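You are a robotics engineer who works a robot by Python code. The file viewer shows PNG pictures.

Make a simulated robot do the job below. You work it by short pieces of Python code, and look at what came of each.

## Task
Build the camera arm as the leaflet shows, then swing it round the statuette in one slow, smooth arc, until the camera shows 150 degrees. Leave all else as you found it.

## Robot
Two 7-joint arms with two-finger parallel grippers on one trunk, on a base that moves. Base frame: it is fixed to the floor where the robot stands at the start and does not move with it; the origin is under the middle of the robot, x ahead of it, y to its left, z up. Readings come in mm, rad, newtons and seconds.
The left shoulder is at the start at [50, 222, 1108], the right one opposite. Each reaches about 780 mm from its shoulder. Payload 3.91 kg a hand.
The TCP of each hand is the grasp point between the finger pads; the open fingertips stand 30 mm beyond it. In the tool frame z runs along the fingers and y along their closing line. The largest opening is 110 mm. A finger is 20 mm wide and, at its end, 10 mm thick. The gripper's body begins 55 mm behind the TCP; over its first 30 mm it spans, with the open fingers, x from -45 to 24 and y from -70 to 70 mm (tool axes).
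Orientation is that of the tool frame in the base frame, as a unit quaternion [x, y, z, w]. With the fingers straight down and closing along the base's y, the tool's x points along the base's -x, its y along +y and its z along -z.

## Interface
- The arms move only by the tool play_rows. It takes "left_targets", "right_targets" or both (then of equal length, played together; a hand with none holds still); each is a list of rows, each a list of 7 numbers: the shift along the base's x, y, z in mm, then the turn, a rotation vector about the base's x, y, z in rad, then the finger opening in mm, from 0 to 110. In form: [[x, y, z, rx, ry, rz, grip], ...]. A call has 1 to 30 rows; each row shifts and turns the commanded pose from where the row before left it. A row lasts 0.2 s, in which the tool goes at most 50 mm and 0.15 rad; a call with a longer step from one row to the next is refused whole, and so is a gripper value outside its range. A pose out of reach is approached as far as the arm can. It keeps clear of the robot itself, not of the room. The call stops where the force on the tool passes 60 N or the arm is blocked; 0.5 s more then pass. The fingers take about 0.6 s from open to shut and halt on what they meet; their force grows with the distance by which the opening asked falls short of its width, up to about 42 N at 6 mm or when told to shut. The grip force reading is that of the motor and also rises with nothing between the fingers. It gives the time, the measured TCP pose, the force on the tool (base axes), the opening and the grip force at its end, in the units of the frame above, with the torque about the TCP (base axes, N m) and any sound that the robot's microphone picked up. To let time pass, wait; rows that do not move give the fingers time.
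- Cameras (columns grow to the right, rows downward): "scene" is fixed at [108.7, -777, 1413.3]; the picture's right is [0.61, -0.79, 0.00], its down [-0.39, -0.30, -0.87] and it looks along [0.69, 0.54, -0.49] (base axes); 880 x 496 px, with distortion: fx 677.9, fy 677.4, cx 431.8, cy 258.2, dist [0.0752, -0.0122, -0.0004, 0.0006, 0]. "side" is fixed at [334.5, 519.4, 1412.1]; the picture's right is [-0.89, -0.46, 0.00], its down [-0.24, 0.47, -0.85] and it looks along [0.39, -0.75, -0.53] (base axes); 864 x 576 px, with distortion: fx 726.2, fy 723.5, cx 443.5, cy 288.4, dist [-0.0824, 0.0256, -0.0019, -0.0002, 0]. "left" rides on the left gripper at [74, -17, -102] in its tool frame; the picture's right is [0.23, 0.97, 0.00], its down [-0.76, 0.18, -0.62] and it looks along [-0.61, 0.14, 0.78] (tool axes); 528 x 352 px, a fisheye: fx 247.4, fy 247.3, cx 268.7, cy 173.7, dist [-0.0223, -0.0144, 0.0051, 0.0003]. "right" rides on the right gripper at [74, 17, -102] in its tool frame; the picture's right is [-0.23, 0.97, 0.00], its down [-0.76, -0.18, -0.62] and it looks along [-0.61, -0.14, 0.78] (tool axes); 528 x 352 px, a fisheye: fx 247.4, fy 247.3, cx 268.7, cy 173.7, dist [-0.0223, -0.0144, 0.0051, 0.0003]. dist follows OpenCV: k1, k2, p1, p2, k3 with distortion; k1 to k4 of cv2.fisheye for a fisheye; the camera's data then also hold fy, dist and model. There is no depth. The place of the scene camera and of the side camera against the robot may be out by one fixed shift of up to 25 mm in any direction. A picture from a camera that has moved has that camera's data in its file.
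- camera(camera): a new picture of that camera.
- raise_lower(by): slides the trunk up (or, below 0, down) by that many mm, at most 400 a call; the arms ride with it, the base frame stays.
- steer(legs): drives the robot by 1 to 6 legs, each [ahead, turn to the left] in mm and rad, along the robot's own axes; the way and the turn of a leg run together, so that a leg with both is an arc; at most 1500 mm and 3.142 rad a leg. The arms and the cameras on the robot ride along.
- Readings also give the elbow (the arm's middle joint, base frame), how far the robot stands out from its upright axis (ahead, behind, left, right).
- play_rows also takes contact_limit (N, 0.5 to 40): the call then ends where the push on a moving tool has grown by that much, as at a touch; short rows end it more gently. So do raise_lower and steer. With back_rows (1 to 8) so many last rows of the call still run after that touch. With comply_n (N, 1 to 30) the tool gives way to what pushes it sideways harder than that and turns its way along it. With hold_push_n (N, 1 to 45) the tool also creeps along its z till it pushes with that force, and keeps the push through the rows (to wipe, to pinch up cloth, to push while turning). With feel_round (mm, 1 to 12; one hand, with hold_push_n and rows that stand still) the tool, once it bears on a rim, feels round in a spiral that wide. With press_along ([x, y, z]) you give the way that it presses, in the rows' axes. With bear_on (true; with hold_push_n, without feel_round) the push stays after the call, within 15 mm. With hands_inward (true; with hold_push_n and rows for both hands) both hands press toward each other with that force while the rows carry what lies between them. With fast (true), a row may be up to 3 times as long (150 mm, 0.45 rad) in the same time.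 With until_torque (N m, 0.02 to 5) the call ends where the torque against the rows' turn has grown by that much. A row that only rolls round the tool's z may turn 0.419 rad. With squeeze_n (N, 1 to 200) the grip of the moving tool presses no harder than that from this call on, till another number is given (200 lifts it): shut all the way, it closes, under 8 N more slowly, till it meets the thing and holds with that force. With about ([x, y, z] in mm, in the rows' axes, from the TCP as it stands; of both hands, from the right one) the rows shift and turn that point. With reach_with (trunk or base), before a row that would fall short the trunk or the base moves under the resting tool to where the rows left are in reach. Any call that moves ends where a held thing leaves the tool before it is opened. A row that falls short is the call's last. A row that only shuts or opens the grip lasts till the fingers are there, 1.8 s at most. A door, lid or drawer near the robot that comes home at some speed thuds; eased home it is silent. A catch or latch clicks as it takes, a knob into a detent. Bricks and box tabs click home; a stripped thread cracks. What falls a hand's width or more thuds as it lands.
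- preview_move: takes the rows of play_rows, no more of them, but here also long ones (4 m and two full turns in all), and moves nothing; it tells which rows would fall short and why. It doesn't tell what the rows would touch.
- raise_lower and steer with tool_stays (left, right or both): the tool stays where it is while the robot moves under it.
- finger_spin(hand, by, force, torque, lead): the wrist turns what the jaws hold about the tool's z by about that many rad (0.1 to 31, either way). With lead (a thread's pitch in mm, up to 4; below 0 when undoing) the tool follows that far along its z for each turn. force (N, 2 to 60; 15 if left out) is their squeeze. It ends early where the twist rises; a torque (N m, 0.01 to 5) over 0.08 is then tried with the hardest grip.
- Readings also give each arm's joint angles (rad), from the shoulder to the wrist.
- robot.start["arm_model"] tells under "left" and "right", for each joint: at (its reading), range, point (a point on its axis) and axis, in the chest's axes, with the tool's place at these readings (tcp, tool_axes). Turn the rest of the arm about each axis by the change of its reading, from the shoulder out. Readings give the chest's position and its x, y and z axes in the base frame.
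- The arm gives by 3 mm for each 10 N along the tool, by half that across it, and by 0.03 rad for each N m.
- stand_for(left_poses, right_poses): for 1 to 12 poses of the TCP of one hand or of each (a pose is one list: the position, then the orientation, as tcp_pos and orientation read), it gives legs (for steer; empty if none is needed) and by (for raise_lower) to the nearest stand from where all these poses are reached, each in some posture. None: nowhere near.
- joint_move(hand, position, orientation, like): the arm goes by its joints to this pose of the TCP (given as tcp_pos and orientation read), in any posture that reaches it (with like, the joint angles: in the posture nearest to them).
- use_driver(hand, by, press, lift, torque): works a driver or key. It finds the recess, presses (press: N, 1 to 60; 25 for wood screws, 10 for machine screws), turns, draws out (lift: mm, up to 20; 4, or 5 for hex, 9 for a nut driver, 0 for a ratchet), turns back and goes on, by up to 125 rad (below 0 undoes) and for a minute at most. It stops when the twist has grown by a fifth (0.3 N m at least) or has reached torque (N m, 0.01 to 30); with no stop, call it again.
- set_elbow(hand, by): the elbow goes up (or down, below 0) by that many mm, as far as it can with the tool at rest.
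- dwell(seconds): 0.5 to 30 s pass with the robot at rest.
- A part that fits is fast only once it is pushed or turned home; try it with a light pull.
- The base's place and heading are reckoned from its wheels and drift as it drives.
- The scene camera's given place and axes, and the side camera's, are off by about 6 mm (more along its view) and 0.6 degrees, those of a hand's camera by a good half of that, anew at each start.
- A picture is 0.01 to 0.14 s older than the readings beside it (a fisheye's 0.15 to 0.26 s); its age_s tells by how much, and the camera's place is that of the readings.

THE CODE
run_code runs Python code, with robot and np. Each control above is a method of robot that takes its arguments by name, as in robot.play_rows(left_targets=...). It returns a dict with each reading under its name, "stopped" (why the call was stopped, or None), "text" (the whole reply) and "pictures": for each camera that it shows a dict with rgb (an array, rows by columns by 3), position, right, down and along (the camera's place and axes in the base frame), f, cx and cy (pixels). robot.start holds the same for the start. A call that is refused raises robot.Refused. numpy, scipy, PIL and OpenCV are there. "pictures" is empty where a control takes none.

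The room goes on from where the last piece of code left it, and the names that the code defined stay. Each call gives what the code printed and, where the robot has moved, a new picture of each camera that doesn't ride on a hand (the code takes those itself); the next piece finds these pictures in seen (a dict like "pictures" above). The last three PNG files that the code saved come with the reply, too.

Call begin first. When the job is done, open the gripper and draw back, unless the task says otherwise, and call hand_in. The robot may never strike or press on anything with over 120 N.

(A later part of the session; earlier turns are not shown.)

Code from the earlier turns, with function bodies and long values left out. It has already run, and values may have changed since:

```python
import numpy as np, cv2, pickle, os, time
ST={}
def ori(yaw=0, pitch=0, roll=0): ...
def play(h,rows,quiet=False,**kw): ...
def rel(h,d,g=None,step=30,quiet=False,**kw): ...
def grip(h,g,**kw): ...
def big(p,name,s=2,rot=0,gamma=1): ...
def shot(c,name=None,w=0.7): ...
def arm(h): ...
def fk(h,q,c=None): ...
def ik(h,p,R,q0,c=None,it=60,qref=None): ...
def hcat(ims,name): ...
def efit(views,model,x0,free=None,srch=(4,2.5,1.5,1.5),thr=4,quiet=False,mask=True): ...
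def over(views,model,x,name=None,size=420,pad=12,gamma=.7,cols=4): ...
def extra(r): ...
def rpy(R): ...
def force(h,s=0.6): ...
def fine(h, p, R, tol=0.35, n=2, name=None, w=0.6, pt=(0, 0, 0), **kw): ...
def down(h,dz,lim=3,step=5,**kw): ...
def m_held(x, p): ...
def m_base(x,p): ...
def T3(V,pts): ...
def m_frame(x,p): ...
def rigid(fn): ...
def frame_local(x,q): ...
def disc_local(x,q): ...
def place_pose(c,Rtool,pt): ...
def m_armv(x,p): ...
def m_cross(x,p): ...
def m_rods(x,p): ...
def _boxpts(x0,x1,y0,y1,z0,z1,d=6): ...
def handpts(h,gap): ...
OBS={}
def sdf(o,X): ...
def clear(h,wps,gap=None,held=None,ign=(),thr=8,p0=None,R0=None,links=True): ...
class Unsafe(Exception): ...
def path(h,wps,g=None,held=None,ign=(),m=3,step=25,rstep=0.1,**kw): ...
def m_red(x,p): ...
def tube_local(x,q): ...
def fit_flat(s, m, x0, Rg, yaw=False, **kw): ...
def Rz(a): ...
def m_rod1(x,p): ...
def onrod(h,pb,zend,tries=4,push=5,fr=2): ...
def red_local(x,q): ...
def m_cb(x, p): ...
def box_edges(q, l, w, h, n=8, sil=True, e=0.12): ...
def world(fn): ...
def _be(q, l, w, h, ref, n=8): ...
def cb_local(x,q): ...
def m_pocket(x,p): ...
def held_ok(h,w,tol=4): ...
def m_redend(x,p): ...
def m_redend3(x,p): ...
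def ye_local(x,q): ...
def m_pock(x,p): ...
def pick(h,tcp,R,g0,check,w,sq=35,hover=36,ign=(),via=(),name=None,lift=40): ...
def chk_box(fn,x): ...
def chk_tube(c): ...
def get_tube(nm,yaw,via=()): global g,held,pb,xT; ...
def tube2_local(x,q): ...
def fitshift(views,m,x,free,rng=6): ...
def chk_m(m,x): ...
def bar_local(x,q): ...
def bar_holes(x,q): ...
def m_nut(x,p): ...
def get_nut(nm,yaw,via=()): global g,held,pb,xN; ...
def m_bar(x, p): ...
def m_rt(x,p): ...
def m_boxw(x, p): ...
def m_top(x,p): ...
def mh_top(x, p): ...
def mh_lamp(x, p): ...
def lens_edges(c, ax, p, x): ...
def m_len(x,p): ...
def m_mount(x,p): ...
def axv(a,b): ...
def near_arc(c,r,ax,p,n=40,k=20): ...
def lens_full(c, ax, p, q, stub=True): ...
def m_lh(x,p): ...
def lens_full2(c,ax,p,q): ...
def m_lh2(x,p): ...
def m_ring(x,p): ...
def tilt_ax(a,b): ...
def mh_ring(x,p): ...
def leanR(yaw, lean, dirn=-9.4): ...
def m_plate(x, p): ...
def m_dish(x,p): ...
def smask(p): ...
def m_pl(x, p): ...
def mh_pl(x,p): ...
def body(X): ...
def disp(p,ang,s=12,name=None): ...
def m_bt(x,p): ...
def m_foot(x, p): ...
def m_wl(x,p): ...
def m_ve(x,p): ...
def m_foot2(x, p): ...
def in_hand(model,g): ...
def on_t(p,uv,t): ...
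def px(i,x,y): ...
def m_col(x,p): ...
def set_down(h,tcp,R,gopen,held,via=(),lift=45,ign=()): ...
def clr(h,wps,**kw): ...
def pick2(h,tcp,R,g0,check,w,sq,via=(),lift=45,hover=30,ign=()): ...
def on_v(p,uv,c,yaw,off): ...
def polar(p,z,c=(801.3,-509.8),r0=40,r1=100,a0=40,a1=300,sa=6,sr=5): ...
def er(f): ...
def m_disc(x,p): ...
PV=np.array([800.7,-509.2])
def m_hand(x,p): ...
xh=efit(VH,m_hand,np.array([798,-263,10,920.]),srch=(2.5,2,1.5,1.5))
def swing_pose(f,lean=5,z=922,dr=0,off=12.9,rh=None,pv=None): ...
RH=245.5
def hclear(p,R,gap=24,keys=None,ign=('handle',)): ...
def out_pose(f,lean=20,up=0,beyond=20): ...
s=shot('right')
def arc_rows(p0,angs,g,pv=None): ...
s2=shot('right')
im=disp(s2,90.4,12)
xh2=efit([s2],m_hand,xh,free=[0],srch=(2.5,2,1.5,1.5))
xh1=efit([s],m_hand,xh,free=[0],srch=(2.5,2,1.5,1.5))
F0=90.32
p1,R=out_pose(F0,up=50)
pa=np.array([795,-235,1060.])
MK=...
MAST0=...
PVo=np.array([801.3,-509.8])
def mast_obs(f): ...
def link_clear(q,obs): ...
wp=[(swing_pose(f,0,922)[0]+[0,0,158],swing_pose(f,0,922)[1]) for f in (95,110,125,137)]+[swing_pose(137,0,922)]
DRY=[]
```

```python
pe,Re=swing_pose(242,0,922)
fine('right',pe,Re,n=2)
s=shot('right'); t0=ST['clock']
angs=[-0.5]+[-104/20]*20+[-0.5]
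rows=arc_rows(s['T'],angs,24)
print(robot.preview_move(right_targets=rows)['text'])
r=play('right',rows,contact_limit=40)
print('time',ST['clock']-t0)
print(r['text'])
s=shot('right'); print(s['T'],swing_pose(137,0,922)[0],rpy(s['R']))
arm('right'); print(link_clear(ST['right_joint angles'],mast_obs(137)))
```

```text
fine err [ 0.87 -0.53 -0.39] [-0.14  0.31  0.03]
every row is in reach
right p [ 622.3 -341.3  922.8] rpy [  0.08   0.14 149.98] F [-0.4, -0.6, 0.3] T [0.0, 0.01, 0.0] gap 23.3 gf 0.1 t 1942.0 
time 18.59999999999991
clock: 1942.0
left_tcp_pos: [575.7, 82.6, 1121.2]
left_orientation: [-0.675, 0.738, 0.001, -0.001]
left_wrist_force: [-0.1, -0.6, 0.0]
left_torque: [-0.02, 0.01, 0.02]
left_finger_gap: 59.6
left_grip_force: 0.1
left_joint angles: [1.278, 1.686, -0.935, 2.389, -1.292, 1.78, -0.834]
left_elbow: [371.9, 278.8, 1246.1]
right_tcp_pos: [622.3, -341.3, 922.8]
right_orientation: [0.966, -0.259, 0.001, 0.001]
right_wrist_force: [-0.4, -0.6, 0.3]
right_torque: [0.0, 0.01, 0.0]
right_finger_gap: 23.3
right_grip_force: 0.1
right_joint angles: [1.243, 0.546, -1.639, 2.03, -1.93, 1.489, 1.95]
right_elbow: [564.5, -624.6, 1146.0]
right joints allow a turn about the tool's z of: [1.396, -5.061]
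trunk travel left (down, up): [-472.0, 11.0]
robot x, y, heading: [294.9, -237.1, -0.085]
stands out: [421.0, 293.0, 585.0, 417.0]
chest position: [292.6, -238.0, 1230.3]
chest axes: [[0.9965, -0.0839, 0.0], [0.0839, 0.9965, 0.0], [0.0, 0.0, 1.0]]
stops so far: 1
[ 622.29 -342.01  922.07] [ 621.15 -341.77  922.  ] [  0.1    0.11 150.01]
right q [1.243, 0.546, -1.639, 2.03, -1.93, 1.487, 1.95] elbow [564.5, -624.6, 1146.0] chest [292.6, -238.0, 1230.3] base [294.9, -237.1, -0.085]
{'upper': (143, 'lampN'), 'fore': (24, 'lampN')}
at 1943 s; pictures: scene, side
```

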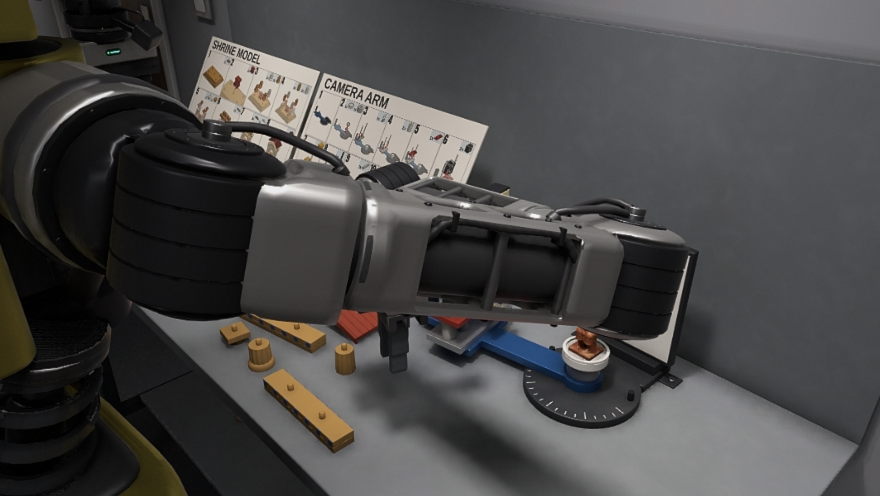

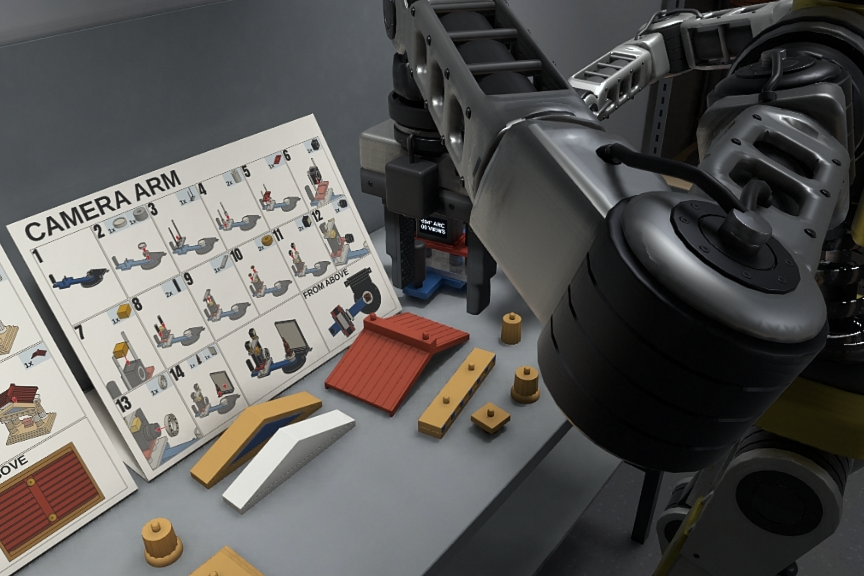

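```python
wp=[(swing_pose(f,0,922)[0]+[0,0,158],swing_pose(f,0,922)[1]) for f in (137,125,110,97,F0)]
path('right',wp,g=44,m=7)
pS,RS=swing_pose(F0,0,922)
path('right',[(pS+[0,0,90],RS)],g=44,m=7)
fine('right',pS+[0,0,90],RS,n=1)
s=shot('right'); big(s,'a.png',2)
print(hclear(s['T'],s['R'],44),link_clear(ST['right_joint angles'],mast_obs(F0)))
```

```text
right at [ 798.  -263.6 1079.2] [  0.09   0.07 103.07] elbow [620.9, -488.7, 1234.4] chest z 1230.0
right at [ 799.4 -263.2 1013.1] [  0.     0.   103.16] elbow [623.6, -486.7, 1199.6] chest z 1230.0
fine err [-1.14  0.83  0.15] [ 0.   -0.01  0.03]
{} {'upper': (169, 'lampN'), 'fore': (101, 'lampN')}
at 1951 s; pictures: scene, side, a.png
```

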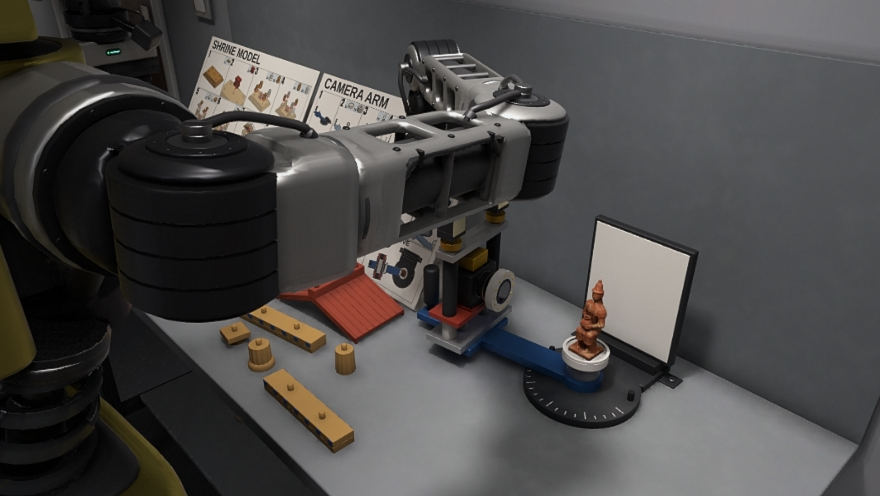

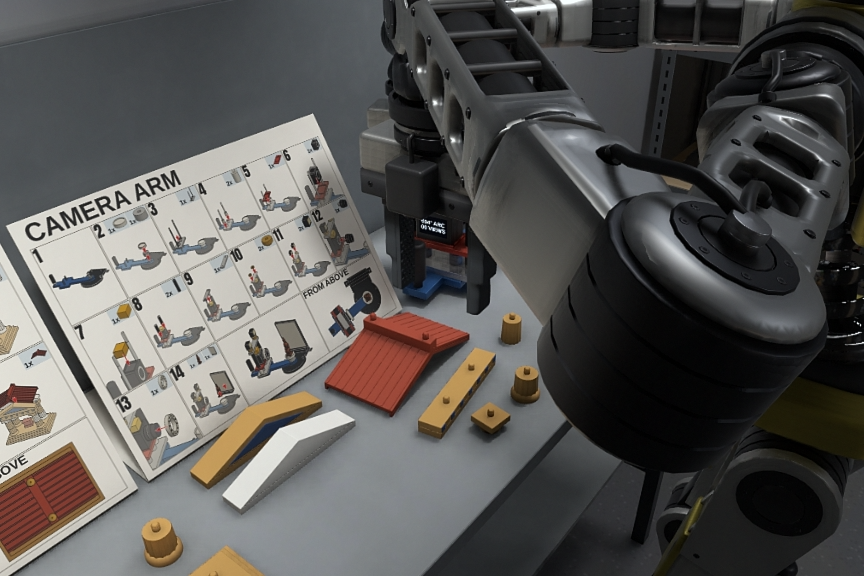

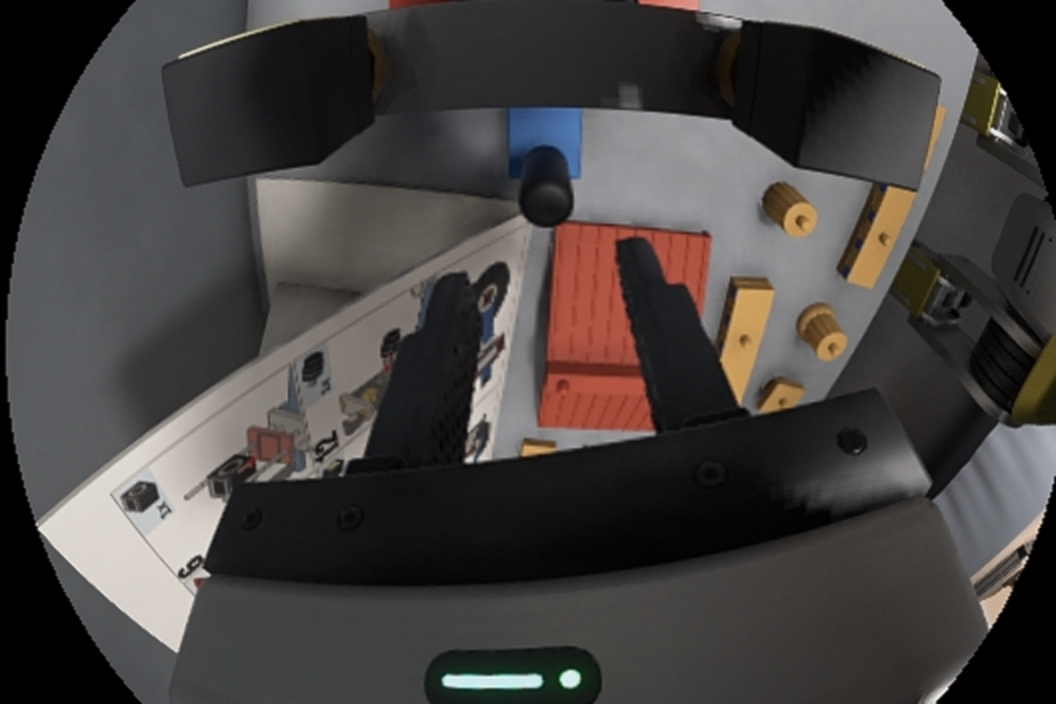

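```python
r=down('right',50,lim=4,step=5,quiet=True); print(r['stopped'])
fine('right',pS+[0,0,40],RS,n=1)
s=shot('right'); print(hclear(s['T'],s['R'],44),link_clear(ST['right_joint angles'],mast_obs(F0))); arm('right')
big(s,'a.png',2)
if not r['stopped']:
    r=down('right',36,lim=4,step=4,quiet=True); print(r['stopped'])
    s=shot('right'); print(s['T'],hclear(s['T'],s['R'],44),link_clear(ST['right_joint angles'],mast_obs(F0))); arm('right')
    big(s,'b.png',2)
    over([s],m_hand,xh2,'c.png',size=560)
```

```text
None
fine err [0.35 0.39 0.14] [-0.07 -0.01  0.1 ]
{('body', 'nutN'): 19.5, ('body', 'lampN'): 18.0} {'upper': (153, 'lampN'), 'fore': (61, 'lampN')}
right q [1.388, 0.059, -1.546, 1.093, -1.738, 1.497, 2.293] elbow [614.5, -487.9, 1175.7] chest [292.6, -238.0, 1230.0] base [294.9, -237.1, -0.085]
None
[ 799.27 -264.13  926.28] {('finger', 'leaflet'): 16.7, ('body', 'tubeN'): 20.2, ('body', 'bar'): 14.6, ('body', 'nutN'): 16.1, ('body', 'lampN'): 17.4, ('cam', 'lampF'): 16.6, ('cam', 'lampN'): 17.5} {'upper': (142, 'lampN'), 'fore': (29, 'lampN')}
right q [1.33, 0.042, -1.576, 1.044, -1.772, 1.436, 2.272] elbow [614.3, -481.3, 1158.2] chest [292.6, -238.0, 1230.0] base [294.9, -237.1, -0.085]
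at 1959 s; pictures: scene, side, a.png, b.png, c.png
```

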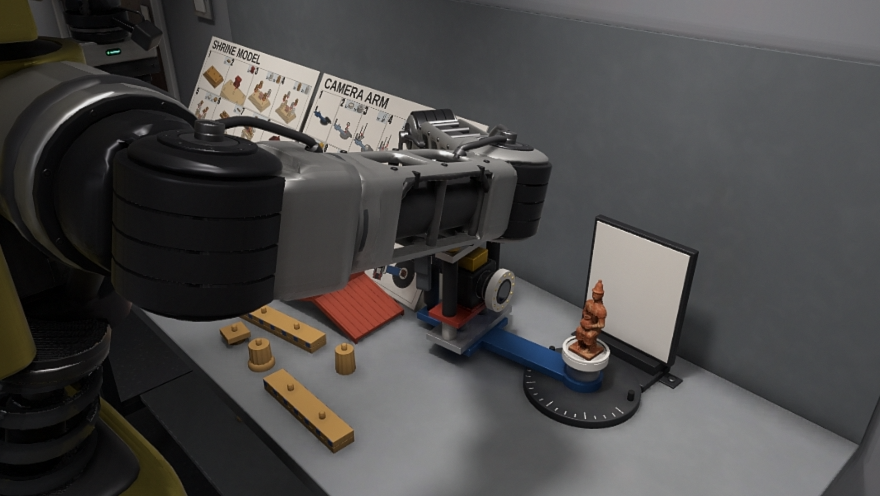

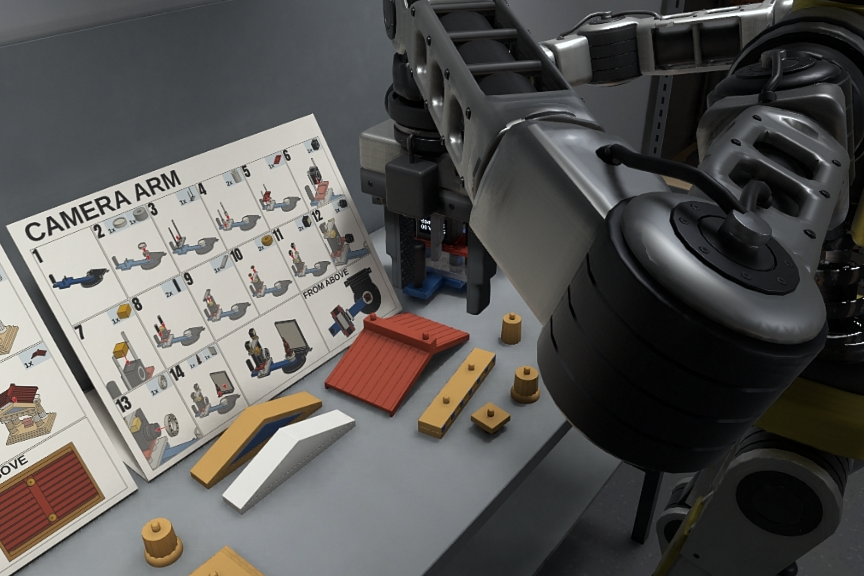

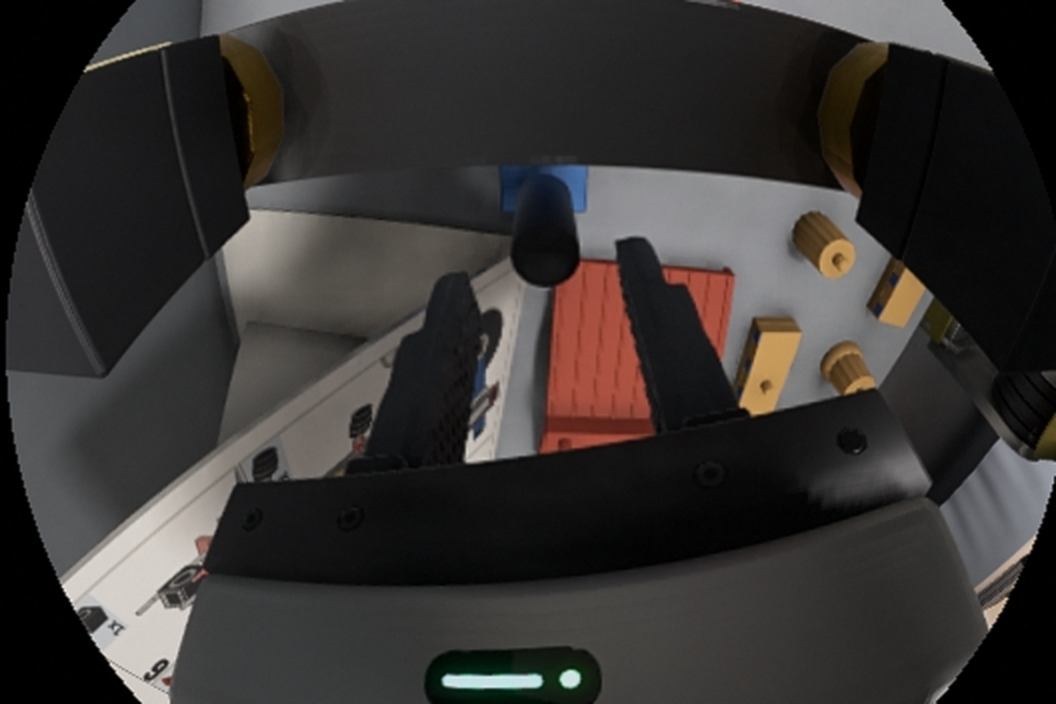

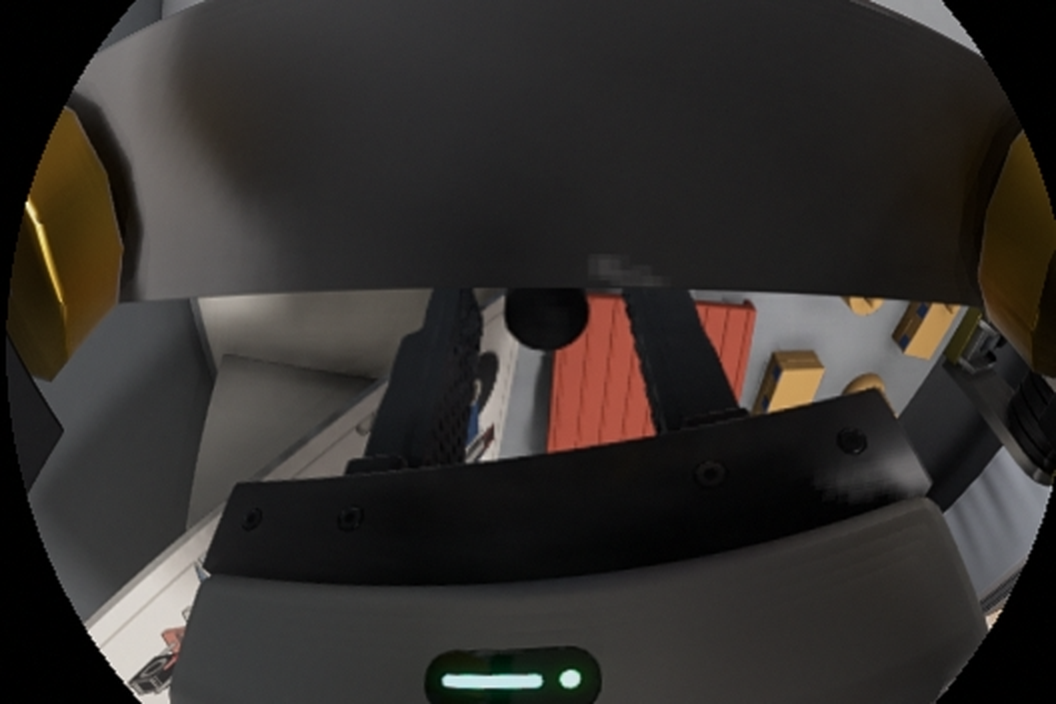

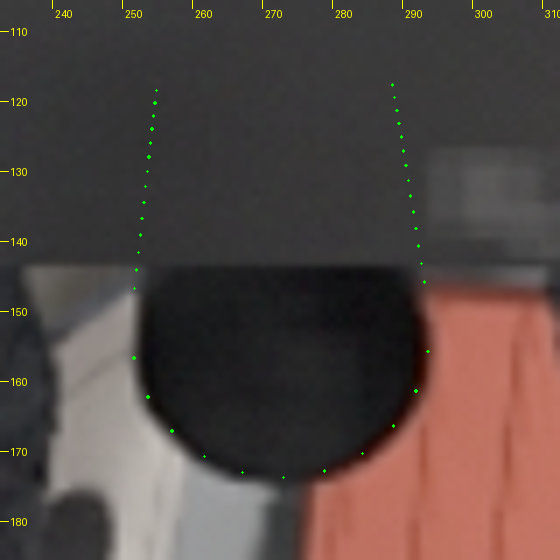

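```python
qa=np.array(ST['right_joint angles']); qb=np.array(DRY[0][1])
for f in (95,100,107,115,122,130):
    t=(f-F0)/(137-F0); qr=qa*(1-t)+qb*t
    p,R=swing_pose(f,0,924); out=[]
    for dq in (0,0.08,0.16):
        qq=qr.copy(); qq[0]-=dq; qq[2]-=dq*0.5
        q=ik('right',p,R,qq,qref=qq)
        q=q[0] if isinstance(q,tuple) else q
        out.append((round(fk('right',q)[2][3][2]),link_clear(q,mast_obs(f))['fore'][0]))
    print(f,out)
tot=151.0
angs=[0.35]+[(tot-0.7)/28]*28+[0.35]
rows=arc_rows(s['T'],angs,0)
print(len(rows),np.round(np.linalg.norm(np.array(rows)[:3,:3],axis=1),2))
print(robot.preview_move(right_targets=rows)['text'])
```

```text
95 [(1156, 27), (1155, 27), (1154, 27)]
100 [(1153, 27), (1152, 26), (1152, 26)]
107 [(1151, 26), (1149, 26), (1148, 25)]
115 [(1148, 25), (1146, 25), (1144, 24)]
122 [(1147, 25), (1144, 25), (1142, 24)]
130 [(1146, 25), (1144, 25), (1141, 24)]
30 [ 1.5  22.95 22.95]
every row is in reach
at 1959 s; pictures: scene, side
```

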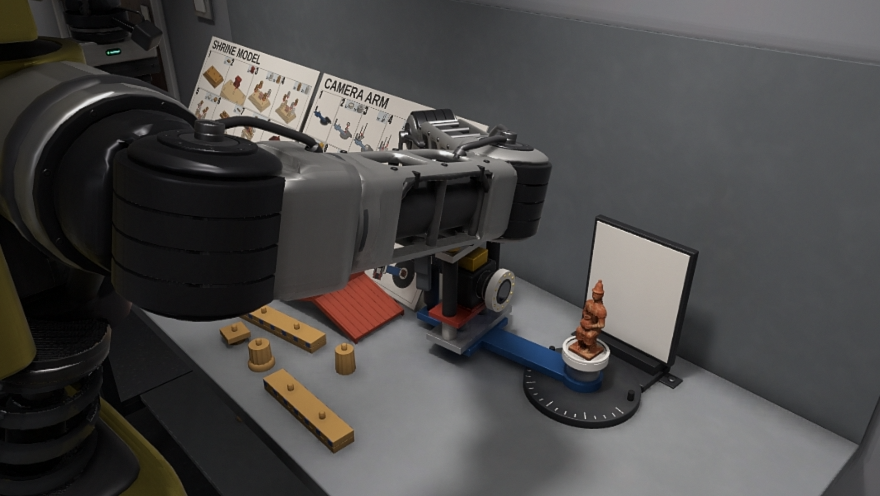

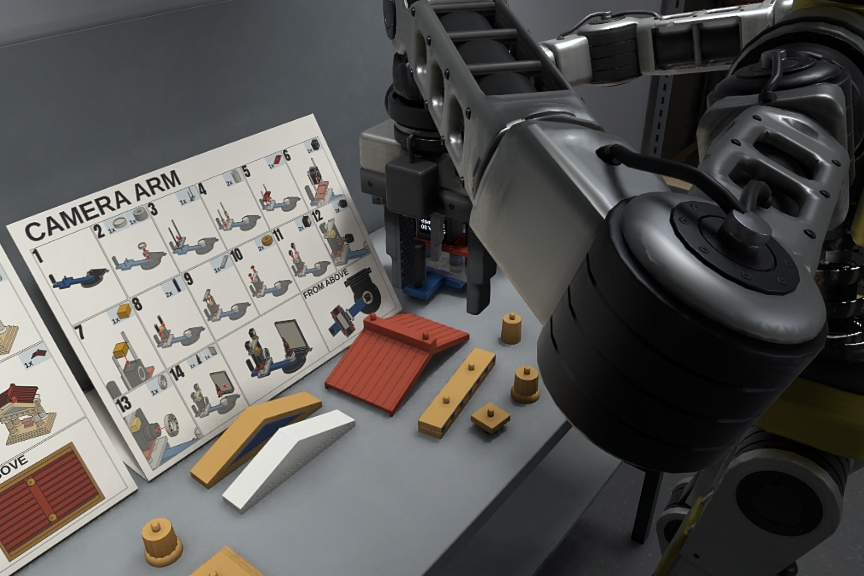

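```python
down('right',2,lim=4,step=2,quiet=True)
grip('right',0,squeeze_n=10)
print(force('right'))
sA=shot('right'); print(sA['T'])
assert 22<ST['right_finger_gap']<25
tot=151.3
main=np.degrees(2*np.arcsin(24.9/2/RH))
rest=tot-25*main-2*(0.35+0.8)
angs=[0.35,0.8]+[main]*25+[rest,0.8,0.35]
rows=arc_rows(sA['T'],angs,0)
print(len(rows),sum(angs),np.round(np.linalg.norm(np.array(rows)[:,:3],axis=1),2))
tx=robot.preview_move(right_targets=rows)['text']; print(tx)
assert 'every row is in reach' in tx and len(rows)==30
t0=ST['clock']
r=play('right',rows,contact_limit=40)
print('time',ST['clock']-t0); print(r['text'])
print(force('right'))
sB=shot('right'); d=sB['T'][:2]-PV; print(sB['T'],np.linalg.norm(d),np.degrees(np.arctan2(d[1],d[0]))%360)
big(sB,'a.png',2)
```

```text
right p [ 799.8 -263.2  923.3] rpy [  0.07  -0.09 103.07] F [-0.3, 0.0, 0.0] T [-0.04, -0.01, -0.01] gap 23.7 gf 12.1 t 1960.9 
(array([-0.6,  0. ,  0.4]), array([-0.01,  0.02, -0.02]))
[ 798.74 -263.49  923.48]
30 151.29999999999998 [ 1.5   3.43 24.92 24.92 24.92 24.92 24.92 24.92 24.92 24.92 24.92 24.92 24.92 24.92 24.92 24.92 24.92 24.92 24.92 24.92 24.92 24.92 24.92 24.92 24.92 24.92
 24.92 15.68  3.43  1.5 ]
every row is in reach
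right p [ 684.8 -724.6  923.3] rpy [  -0.18    0.14 -105.53] F [-1.1, 1.2, 0.6] T [0.0, -0.05, 0.07] gap 23.6 gf 13.2 t 1989.0 
time 26.799999999999955
clock: 1989.0
left_tcp_pos: [575.5, 82.6, 1121.3]
left_orientation: [-0.675, 0.738, 0.0, 0.0]
left_wrist_force: [0.1, 0.2, -0.1]
left_torque: [0.01, -0.01, -0.01]
left_finger_gap: 59.6
left_grip_force: 0.2
left_joint angles: [1.274, 1.688, -0.939, 2.391, -1.297, 1.773, -0.836]
left_elbow: [372.9, 277.2, 1248.5]
right_tcp_pos: [684.8, -724.6, 923.3]
right_orientation: [0.796, 0.605, 0.0, -0.002]
right_wrist_force: [-1.1, 1.2, 0.6]
right_torque: [0.0, -0.05, 0.07]
right_finger_gap: 23.6
right_grip_force: 13.2
right_joint angles: [1.496, 1.236, -1.869, 1.471, -1.555, 1.204, -1.148]
right_elbow: [416.9, -746.2, 1217.4]
right joints allow a turn about the tool's z of: [4.014, -1.745]
trunk travel left (down, up): [-472.0, 11.0]
robot x, y, heading: [294.9, -237.1, -0.085]
stands out: [490.0, 293.0, 585.0, 555.0]
chest position: [292.4, -237.7, 1232.0]
chest axes: [[0.9965, -0.0839, 0.0002], [0.0839, 0.9965, 0.0], [-0.0002, 0.0, 1.0]]
stops so far: 1
(array([-1.3, -0.9,  1.1]), array([ 0.  , -0.1 ,  0.09]))
[ 684.29 -725.85  923.67] 245.944715360038 241.75012013516863
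at 1990 s; pictures: scene, side, a.png
```

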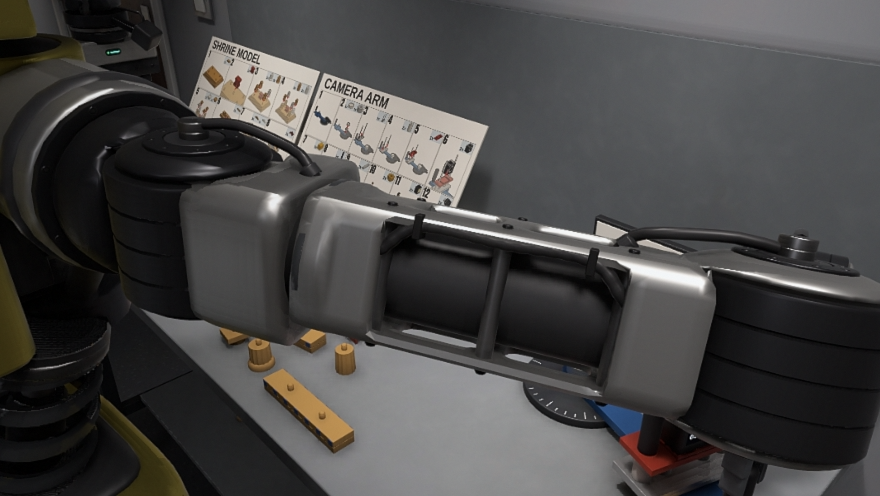

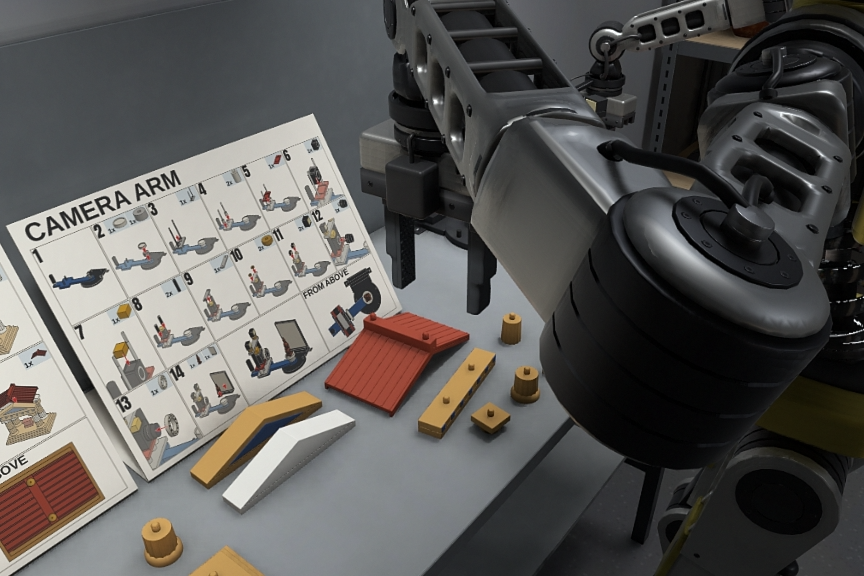

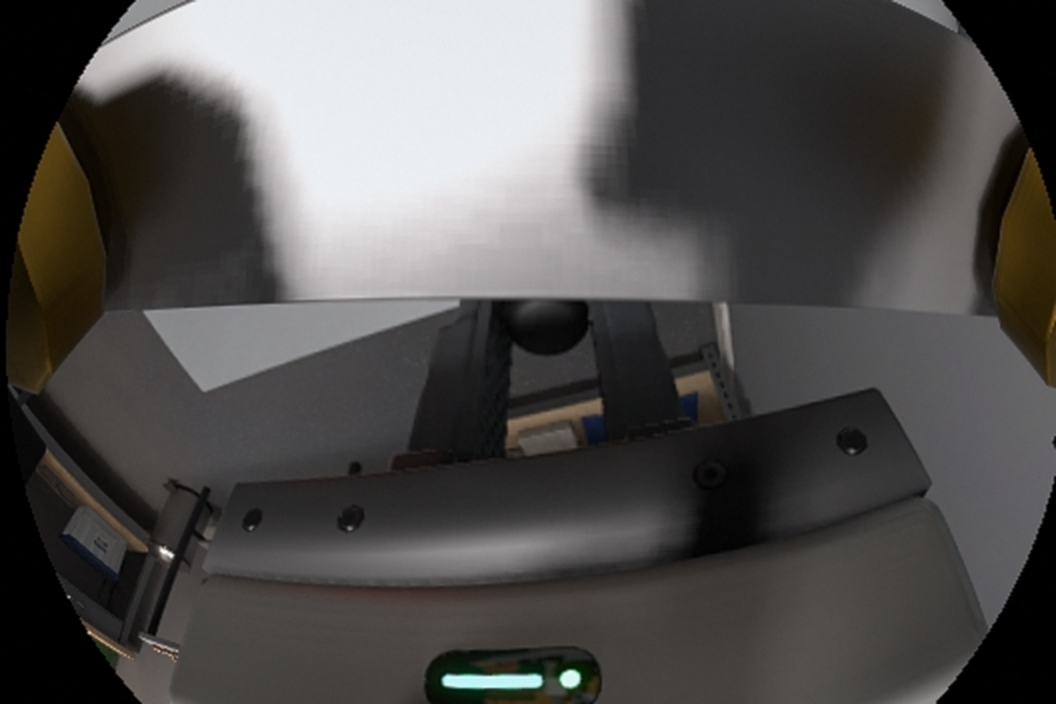

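```python
F1=241.7
OBS.update(mast_obs(F1))
grip('right',44,squeeze_n=200)
r=rel('right',[0,0,50],step=5,contact_limit=4); 
assert not r['stopped']
pE,RE=swing_pose(F1,0,922)
po=pE+30*er(F1)+[0,0,150]
path('right',[(pE+[0,0,110],RE),(po,RE),(po,ori(-200,0)),(po,ori(F1-540,0))],g=60,m=6)
p1,R=out_pose(F1,up=45); p1=p1+8*er(F1)
path('right',[(p1+15*er(F1)+[0,0,40],R),(p1,R)],g=70,m=6)
s=shot('right'); big(s,'b.png',2)
disp(s,F1,12).save('a.png')
```

```text
right p [ 685.2 -724.6  923.4] rpy [  -0.02    0.16 -105.69] F [0.2, -0.4, -0.6] T [-0.02, -0.03, -0.01] gap 44.5 gf 0.0 t 1990.8 
right p [ 683.9 -725.9  973.7] rpy [  -0.18    0.14 -105.69] F [-0.4, -0.3, 0.1] T [-0.02, -0.03, -0.02] gap 44.5 gf 0.0 t 1993.2 
right at [ 669.9 -751.5 1070.3] [-0.06 -0.1  62.01] elbow [380.0, -757.0, 1240.6] chest z 1231.9
right at [ 678.9 -739.2  969.3] [  0.02 -19.99  61.56] elbow [370.2, -757.5, 1224.9] chest z 1232.8
at 2005 s; pictures: scene, side, b.png, a.png
```

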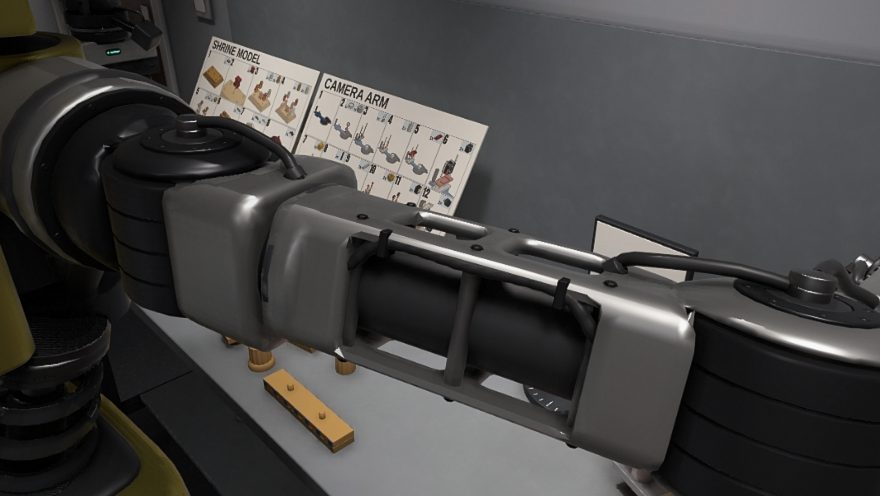

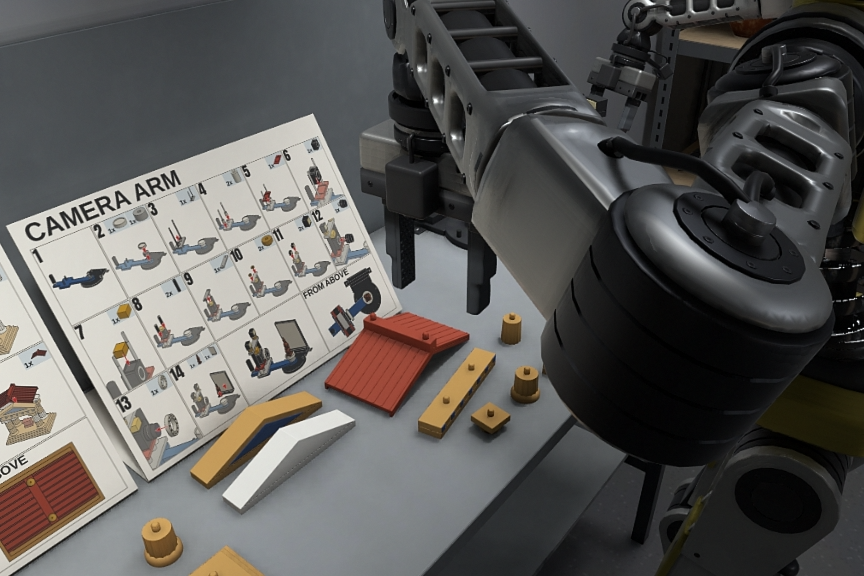

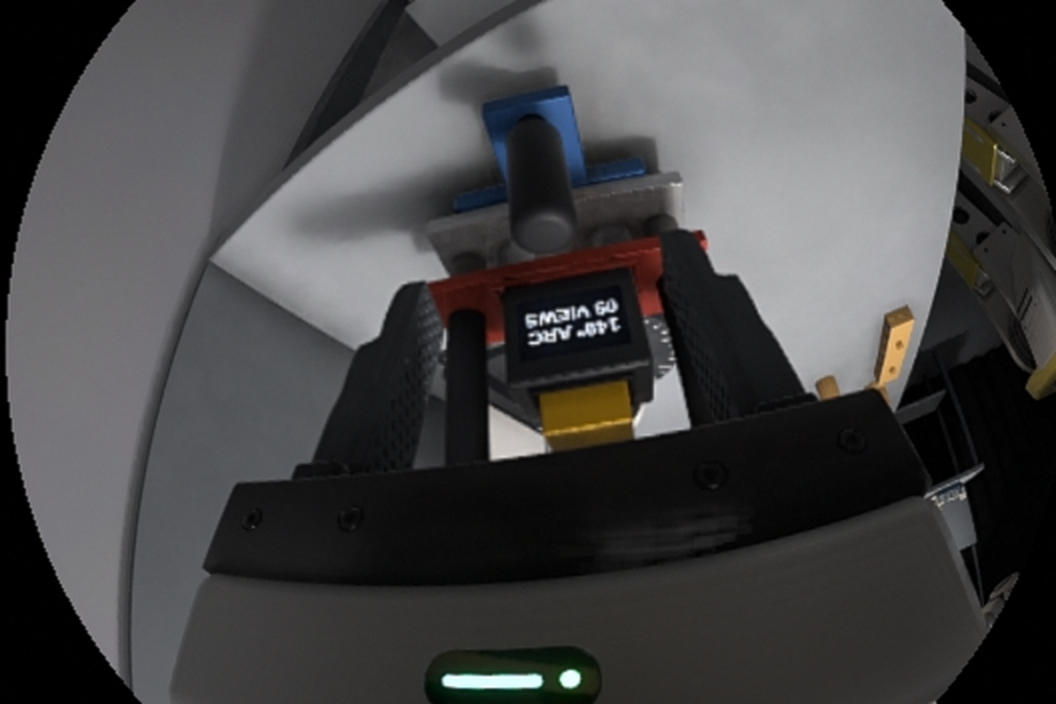

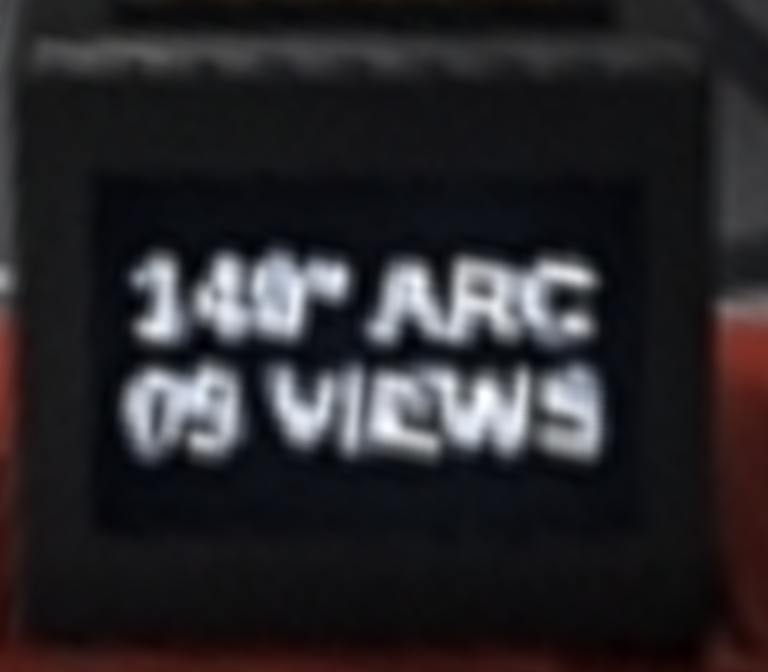

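```python
ims=[]
for up,lean,dr in ((30,25,0),(22,32,0),(26,32,-4)):
    p1,R=out_pose(F1,lean=lean,up=up); p1=p1+dr*er(F1)
    path('right',[(p1,R)],g=70,m=6)
    s=shot('right'); ims.append(disp(s,F1,8))
hcat(ims,'a.png'); big(s,'b.png',2)
```

```text
right at [ 679.9 -733.   951.1] [  0.08 -24.91  61.57] elbow [375.8, -758.8, 1219.1] chest z 1232.8
right at [ 680.8 -733.4  940.6] [  0.05 -32.16  62.04] elbow [374.6, -757.4, 1214.6] chest z 1232.7
right at [ 680.9 -732.1  945.6] [  0.04 -32.08  61.71] elbow [369.2, -757.7, 1216.7] chest z 1232.7
at 2009 s; pictures: scene, side, a.png, b.png
```

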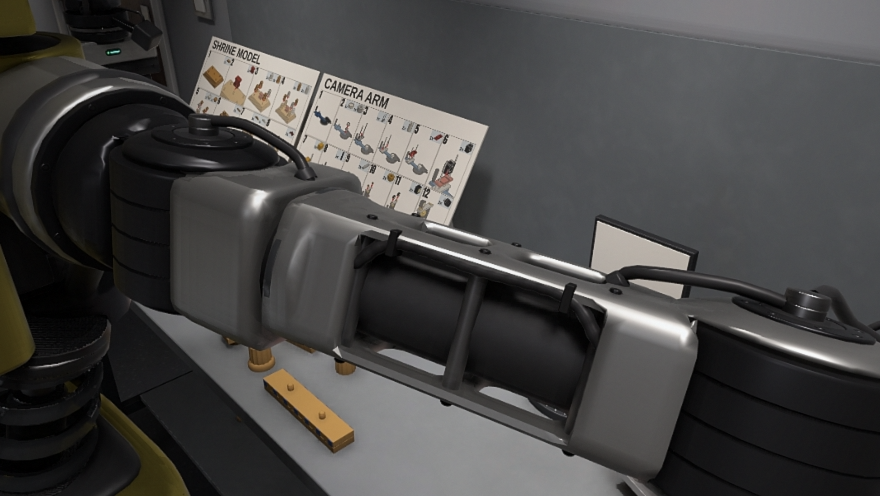

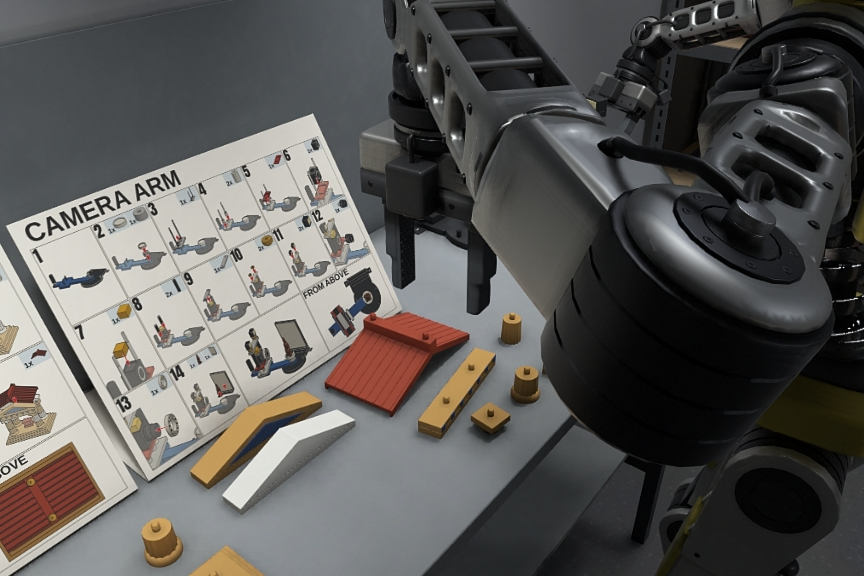

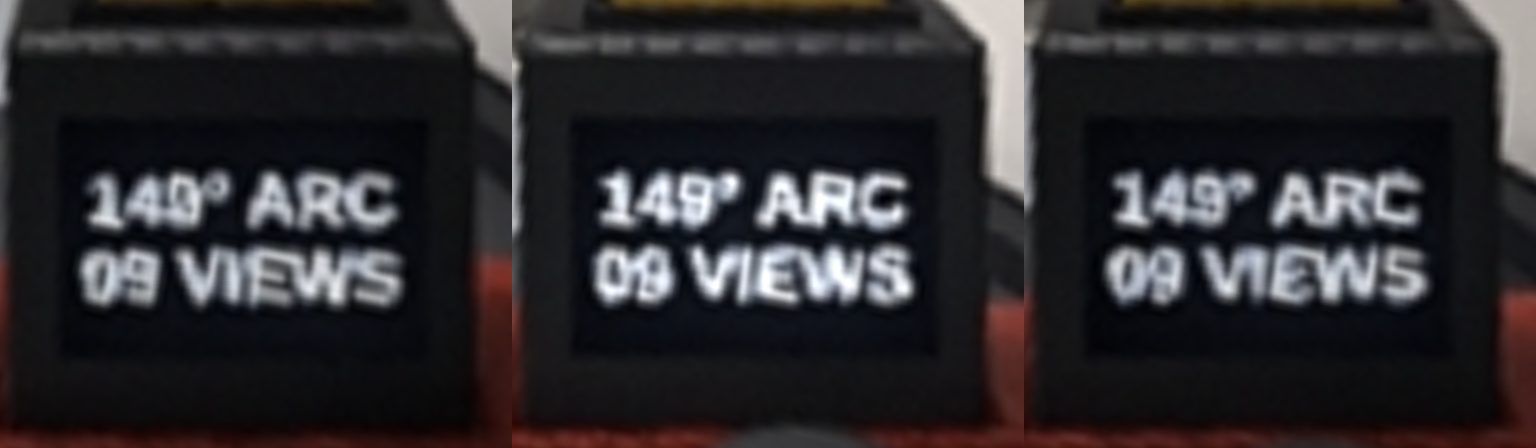

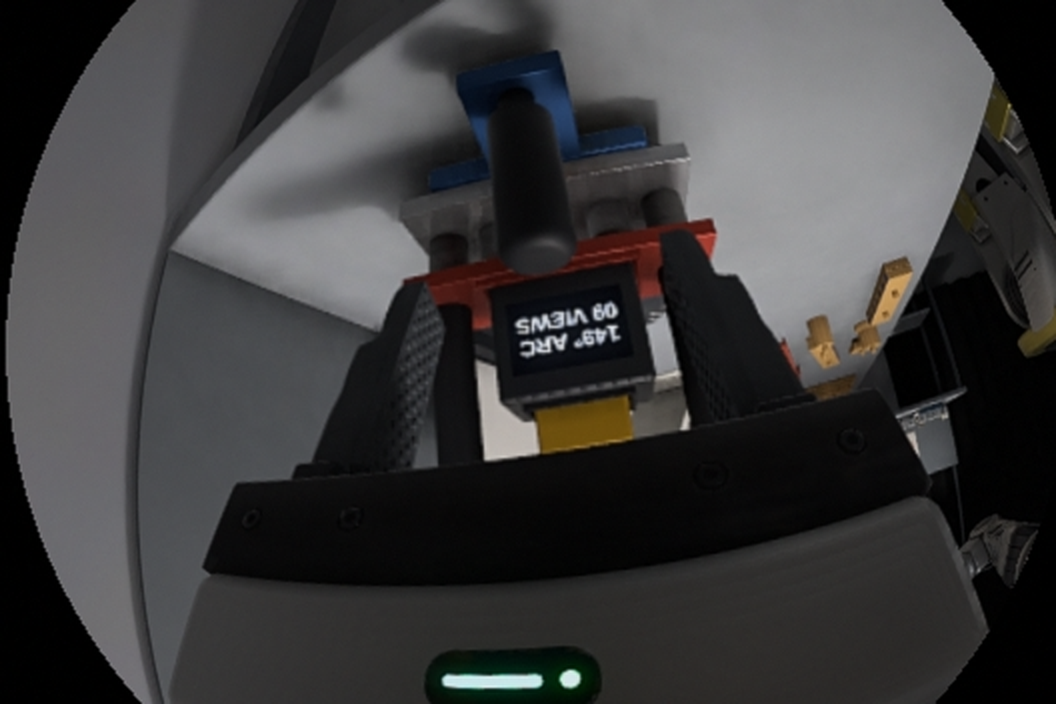

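```python
p1,R=out_pose(F1,up=45); p1=p1+8*er(F1)
path('right',[(p1,R),(p1+15*er(F1)+[0,0,40],R),(po,ori(F1-540,0)),(po,ori(-200,0)),(po,RE),(pE+[0,0,110],RE),(pE+[0,0,90],RE)],g=44,m=6)
fine('right',pE+[0,0,90],RE,n=1)
s=shot('right')
r=down('right',50,lim=4,step=5,quiet=True); assert not r['stopped']
fine('right',pE+[0,0,40],RE,n=1)
s2=shot('right')
xe=np.r_[pE[:2],12.1,921.8]
xe=efit([s,s2],m_hand,xe,free=[0,1],srch=(2.5,2,1.5,1.5))
d=xe[:2]-PV; print(np.linalg.norm(d),np.degrees(np.arctan2(d[1],d[0]))%360)
over([s,s2],m_hand,xe,'a.png',size=500); big(s2,'b.png',2); arm('right')
```

```text
right at [ 682.9 -724.  1012. ] [   0.05    0.25 -105.53] elbow [397.7, -754.3, 1235.3] chest z 1234.0
fine err [ 0.68  0.65 -0.12] [-0.21  0.12  0.21]
fine err [0.15 0.43 1.49] [ 0.11 -0.32 -0.22]
fit [ 683.22 -727.28   12.1   921.8 ] n 78 / 78 mad 0.37
247.70802888749822 241.68895883350285
right q [1.504, 1.271, -1.761, 1.513, -1.576, 1.323, -1.145] elbow [406.4, -747.7, 1222.8] chest [293.8, -238.3, 1234.0] base [294.9, -237.1, -0.085]
at 2026 s; pictures: scene, side, a.png, b.png
```

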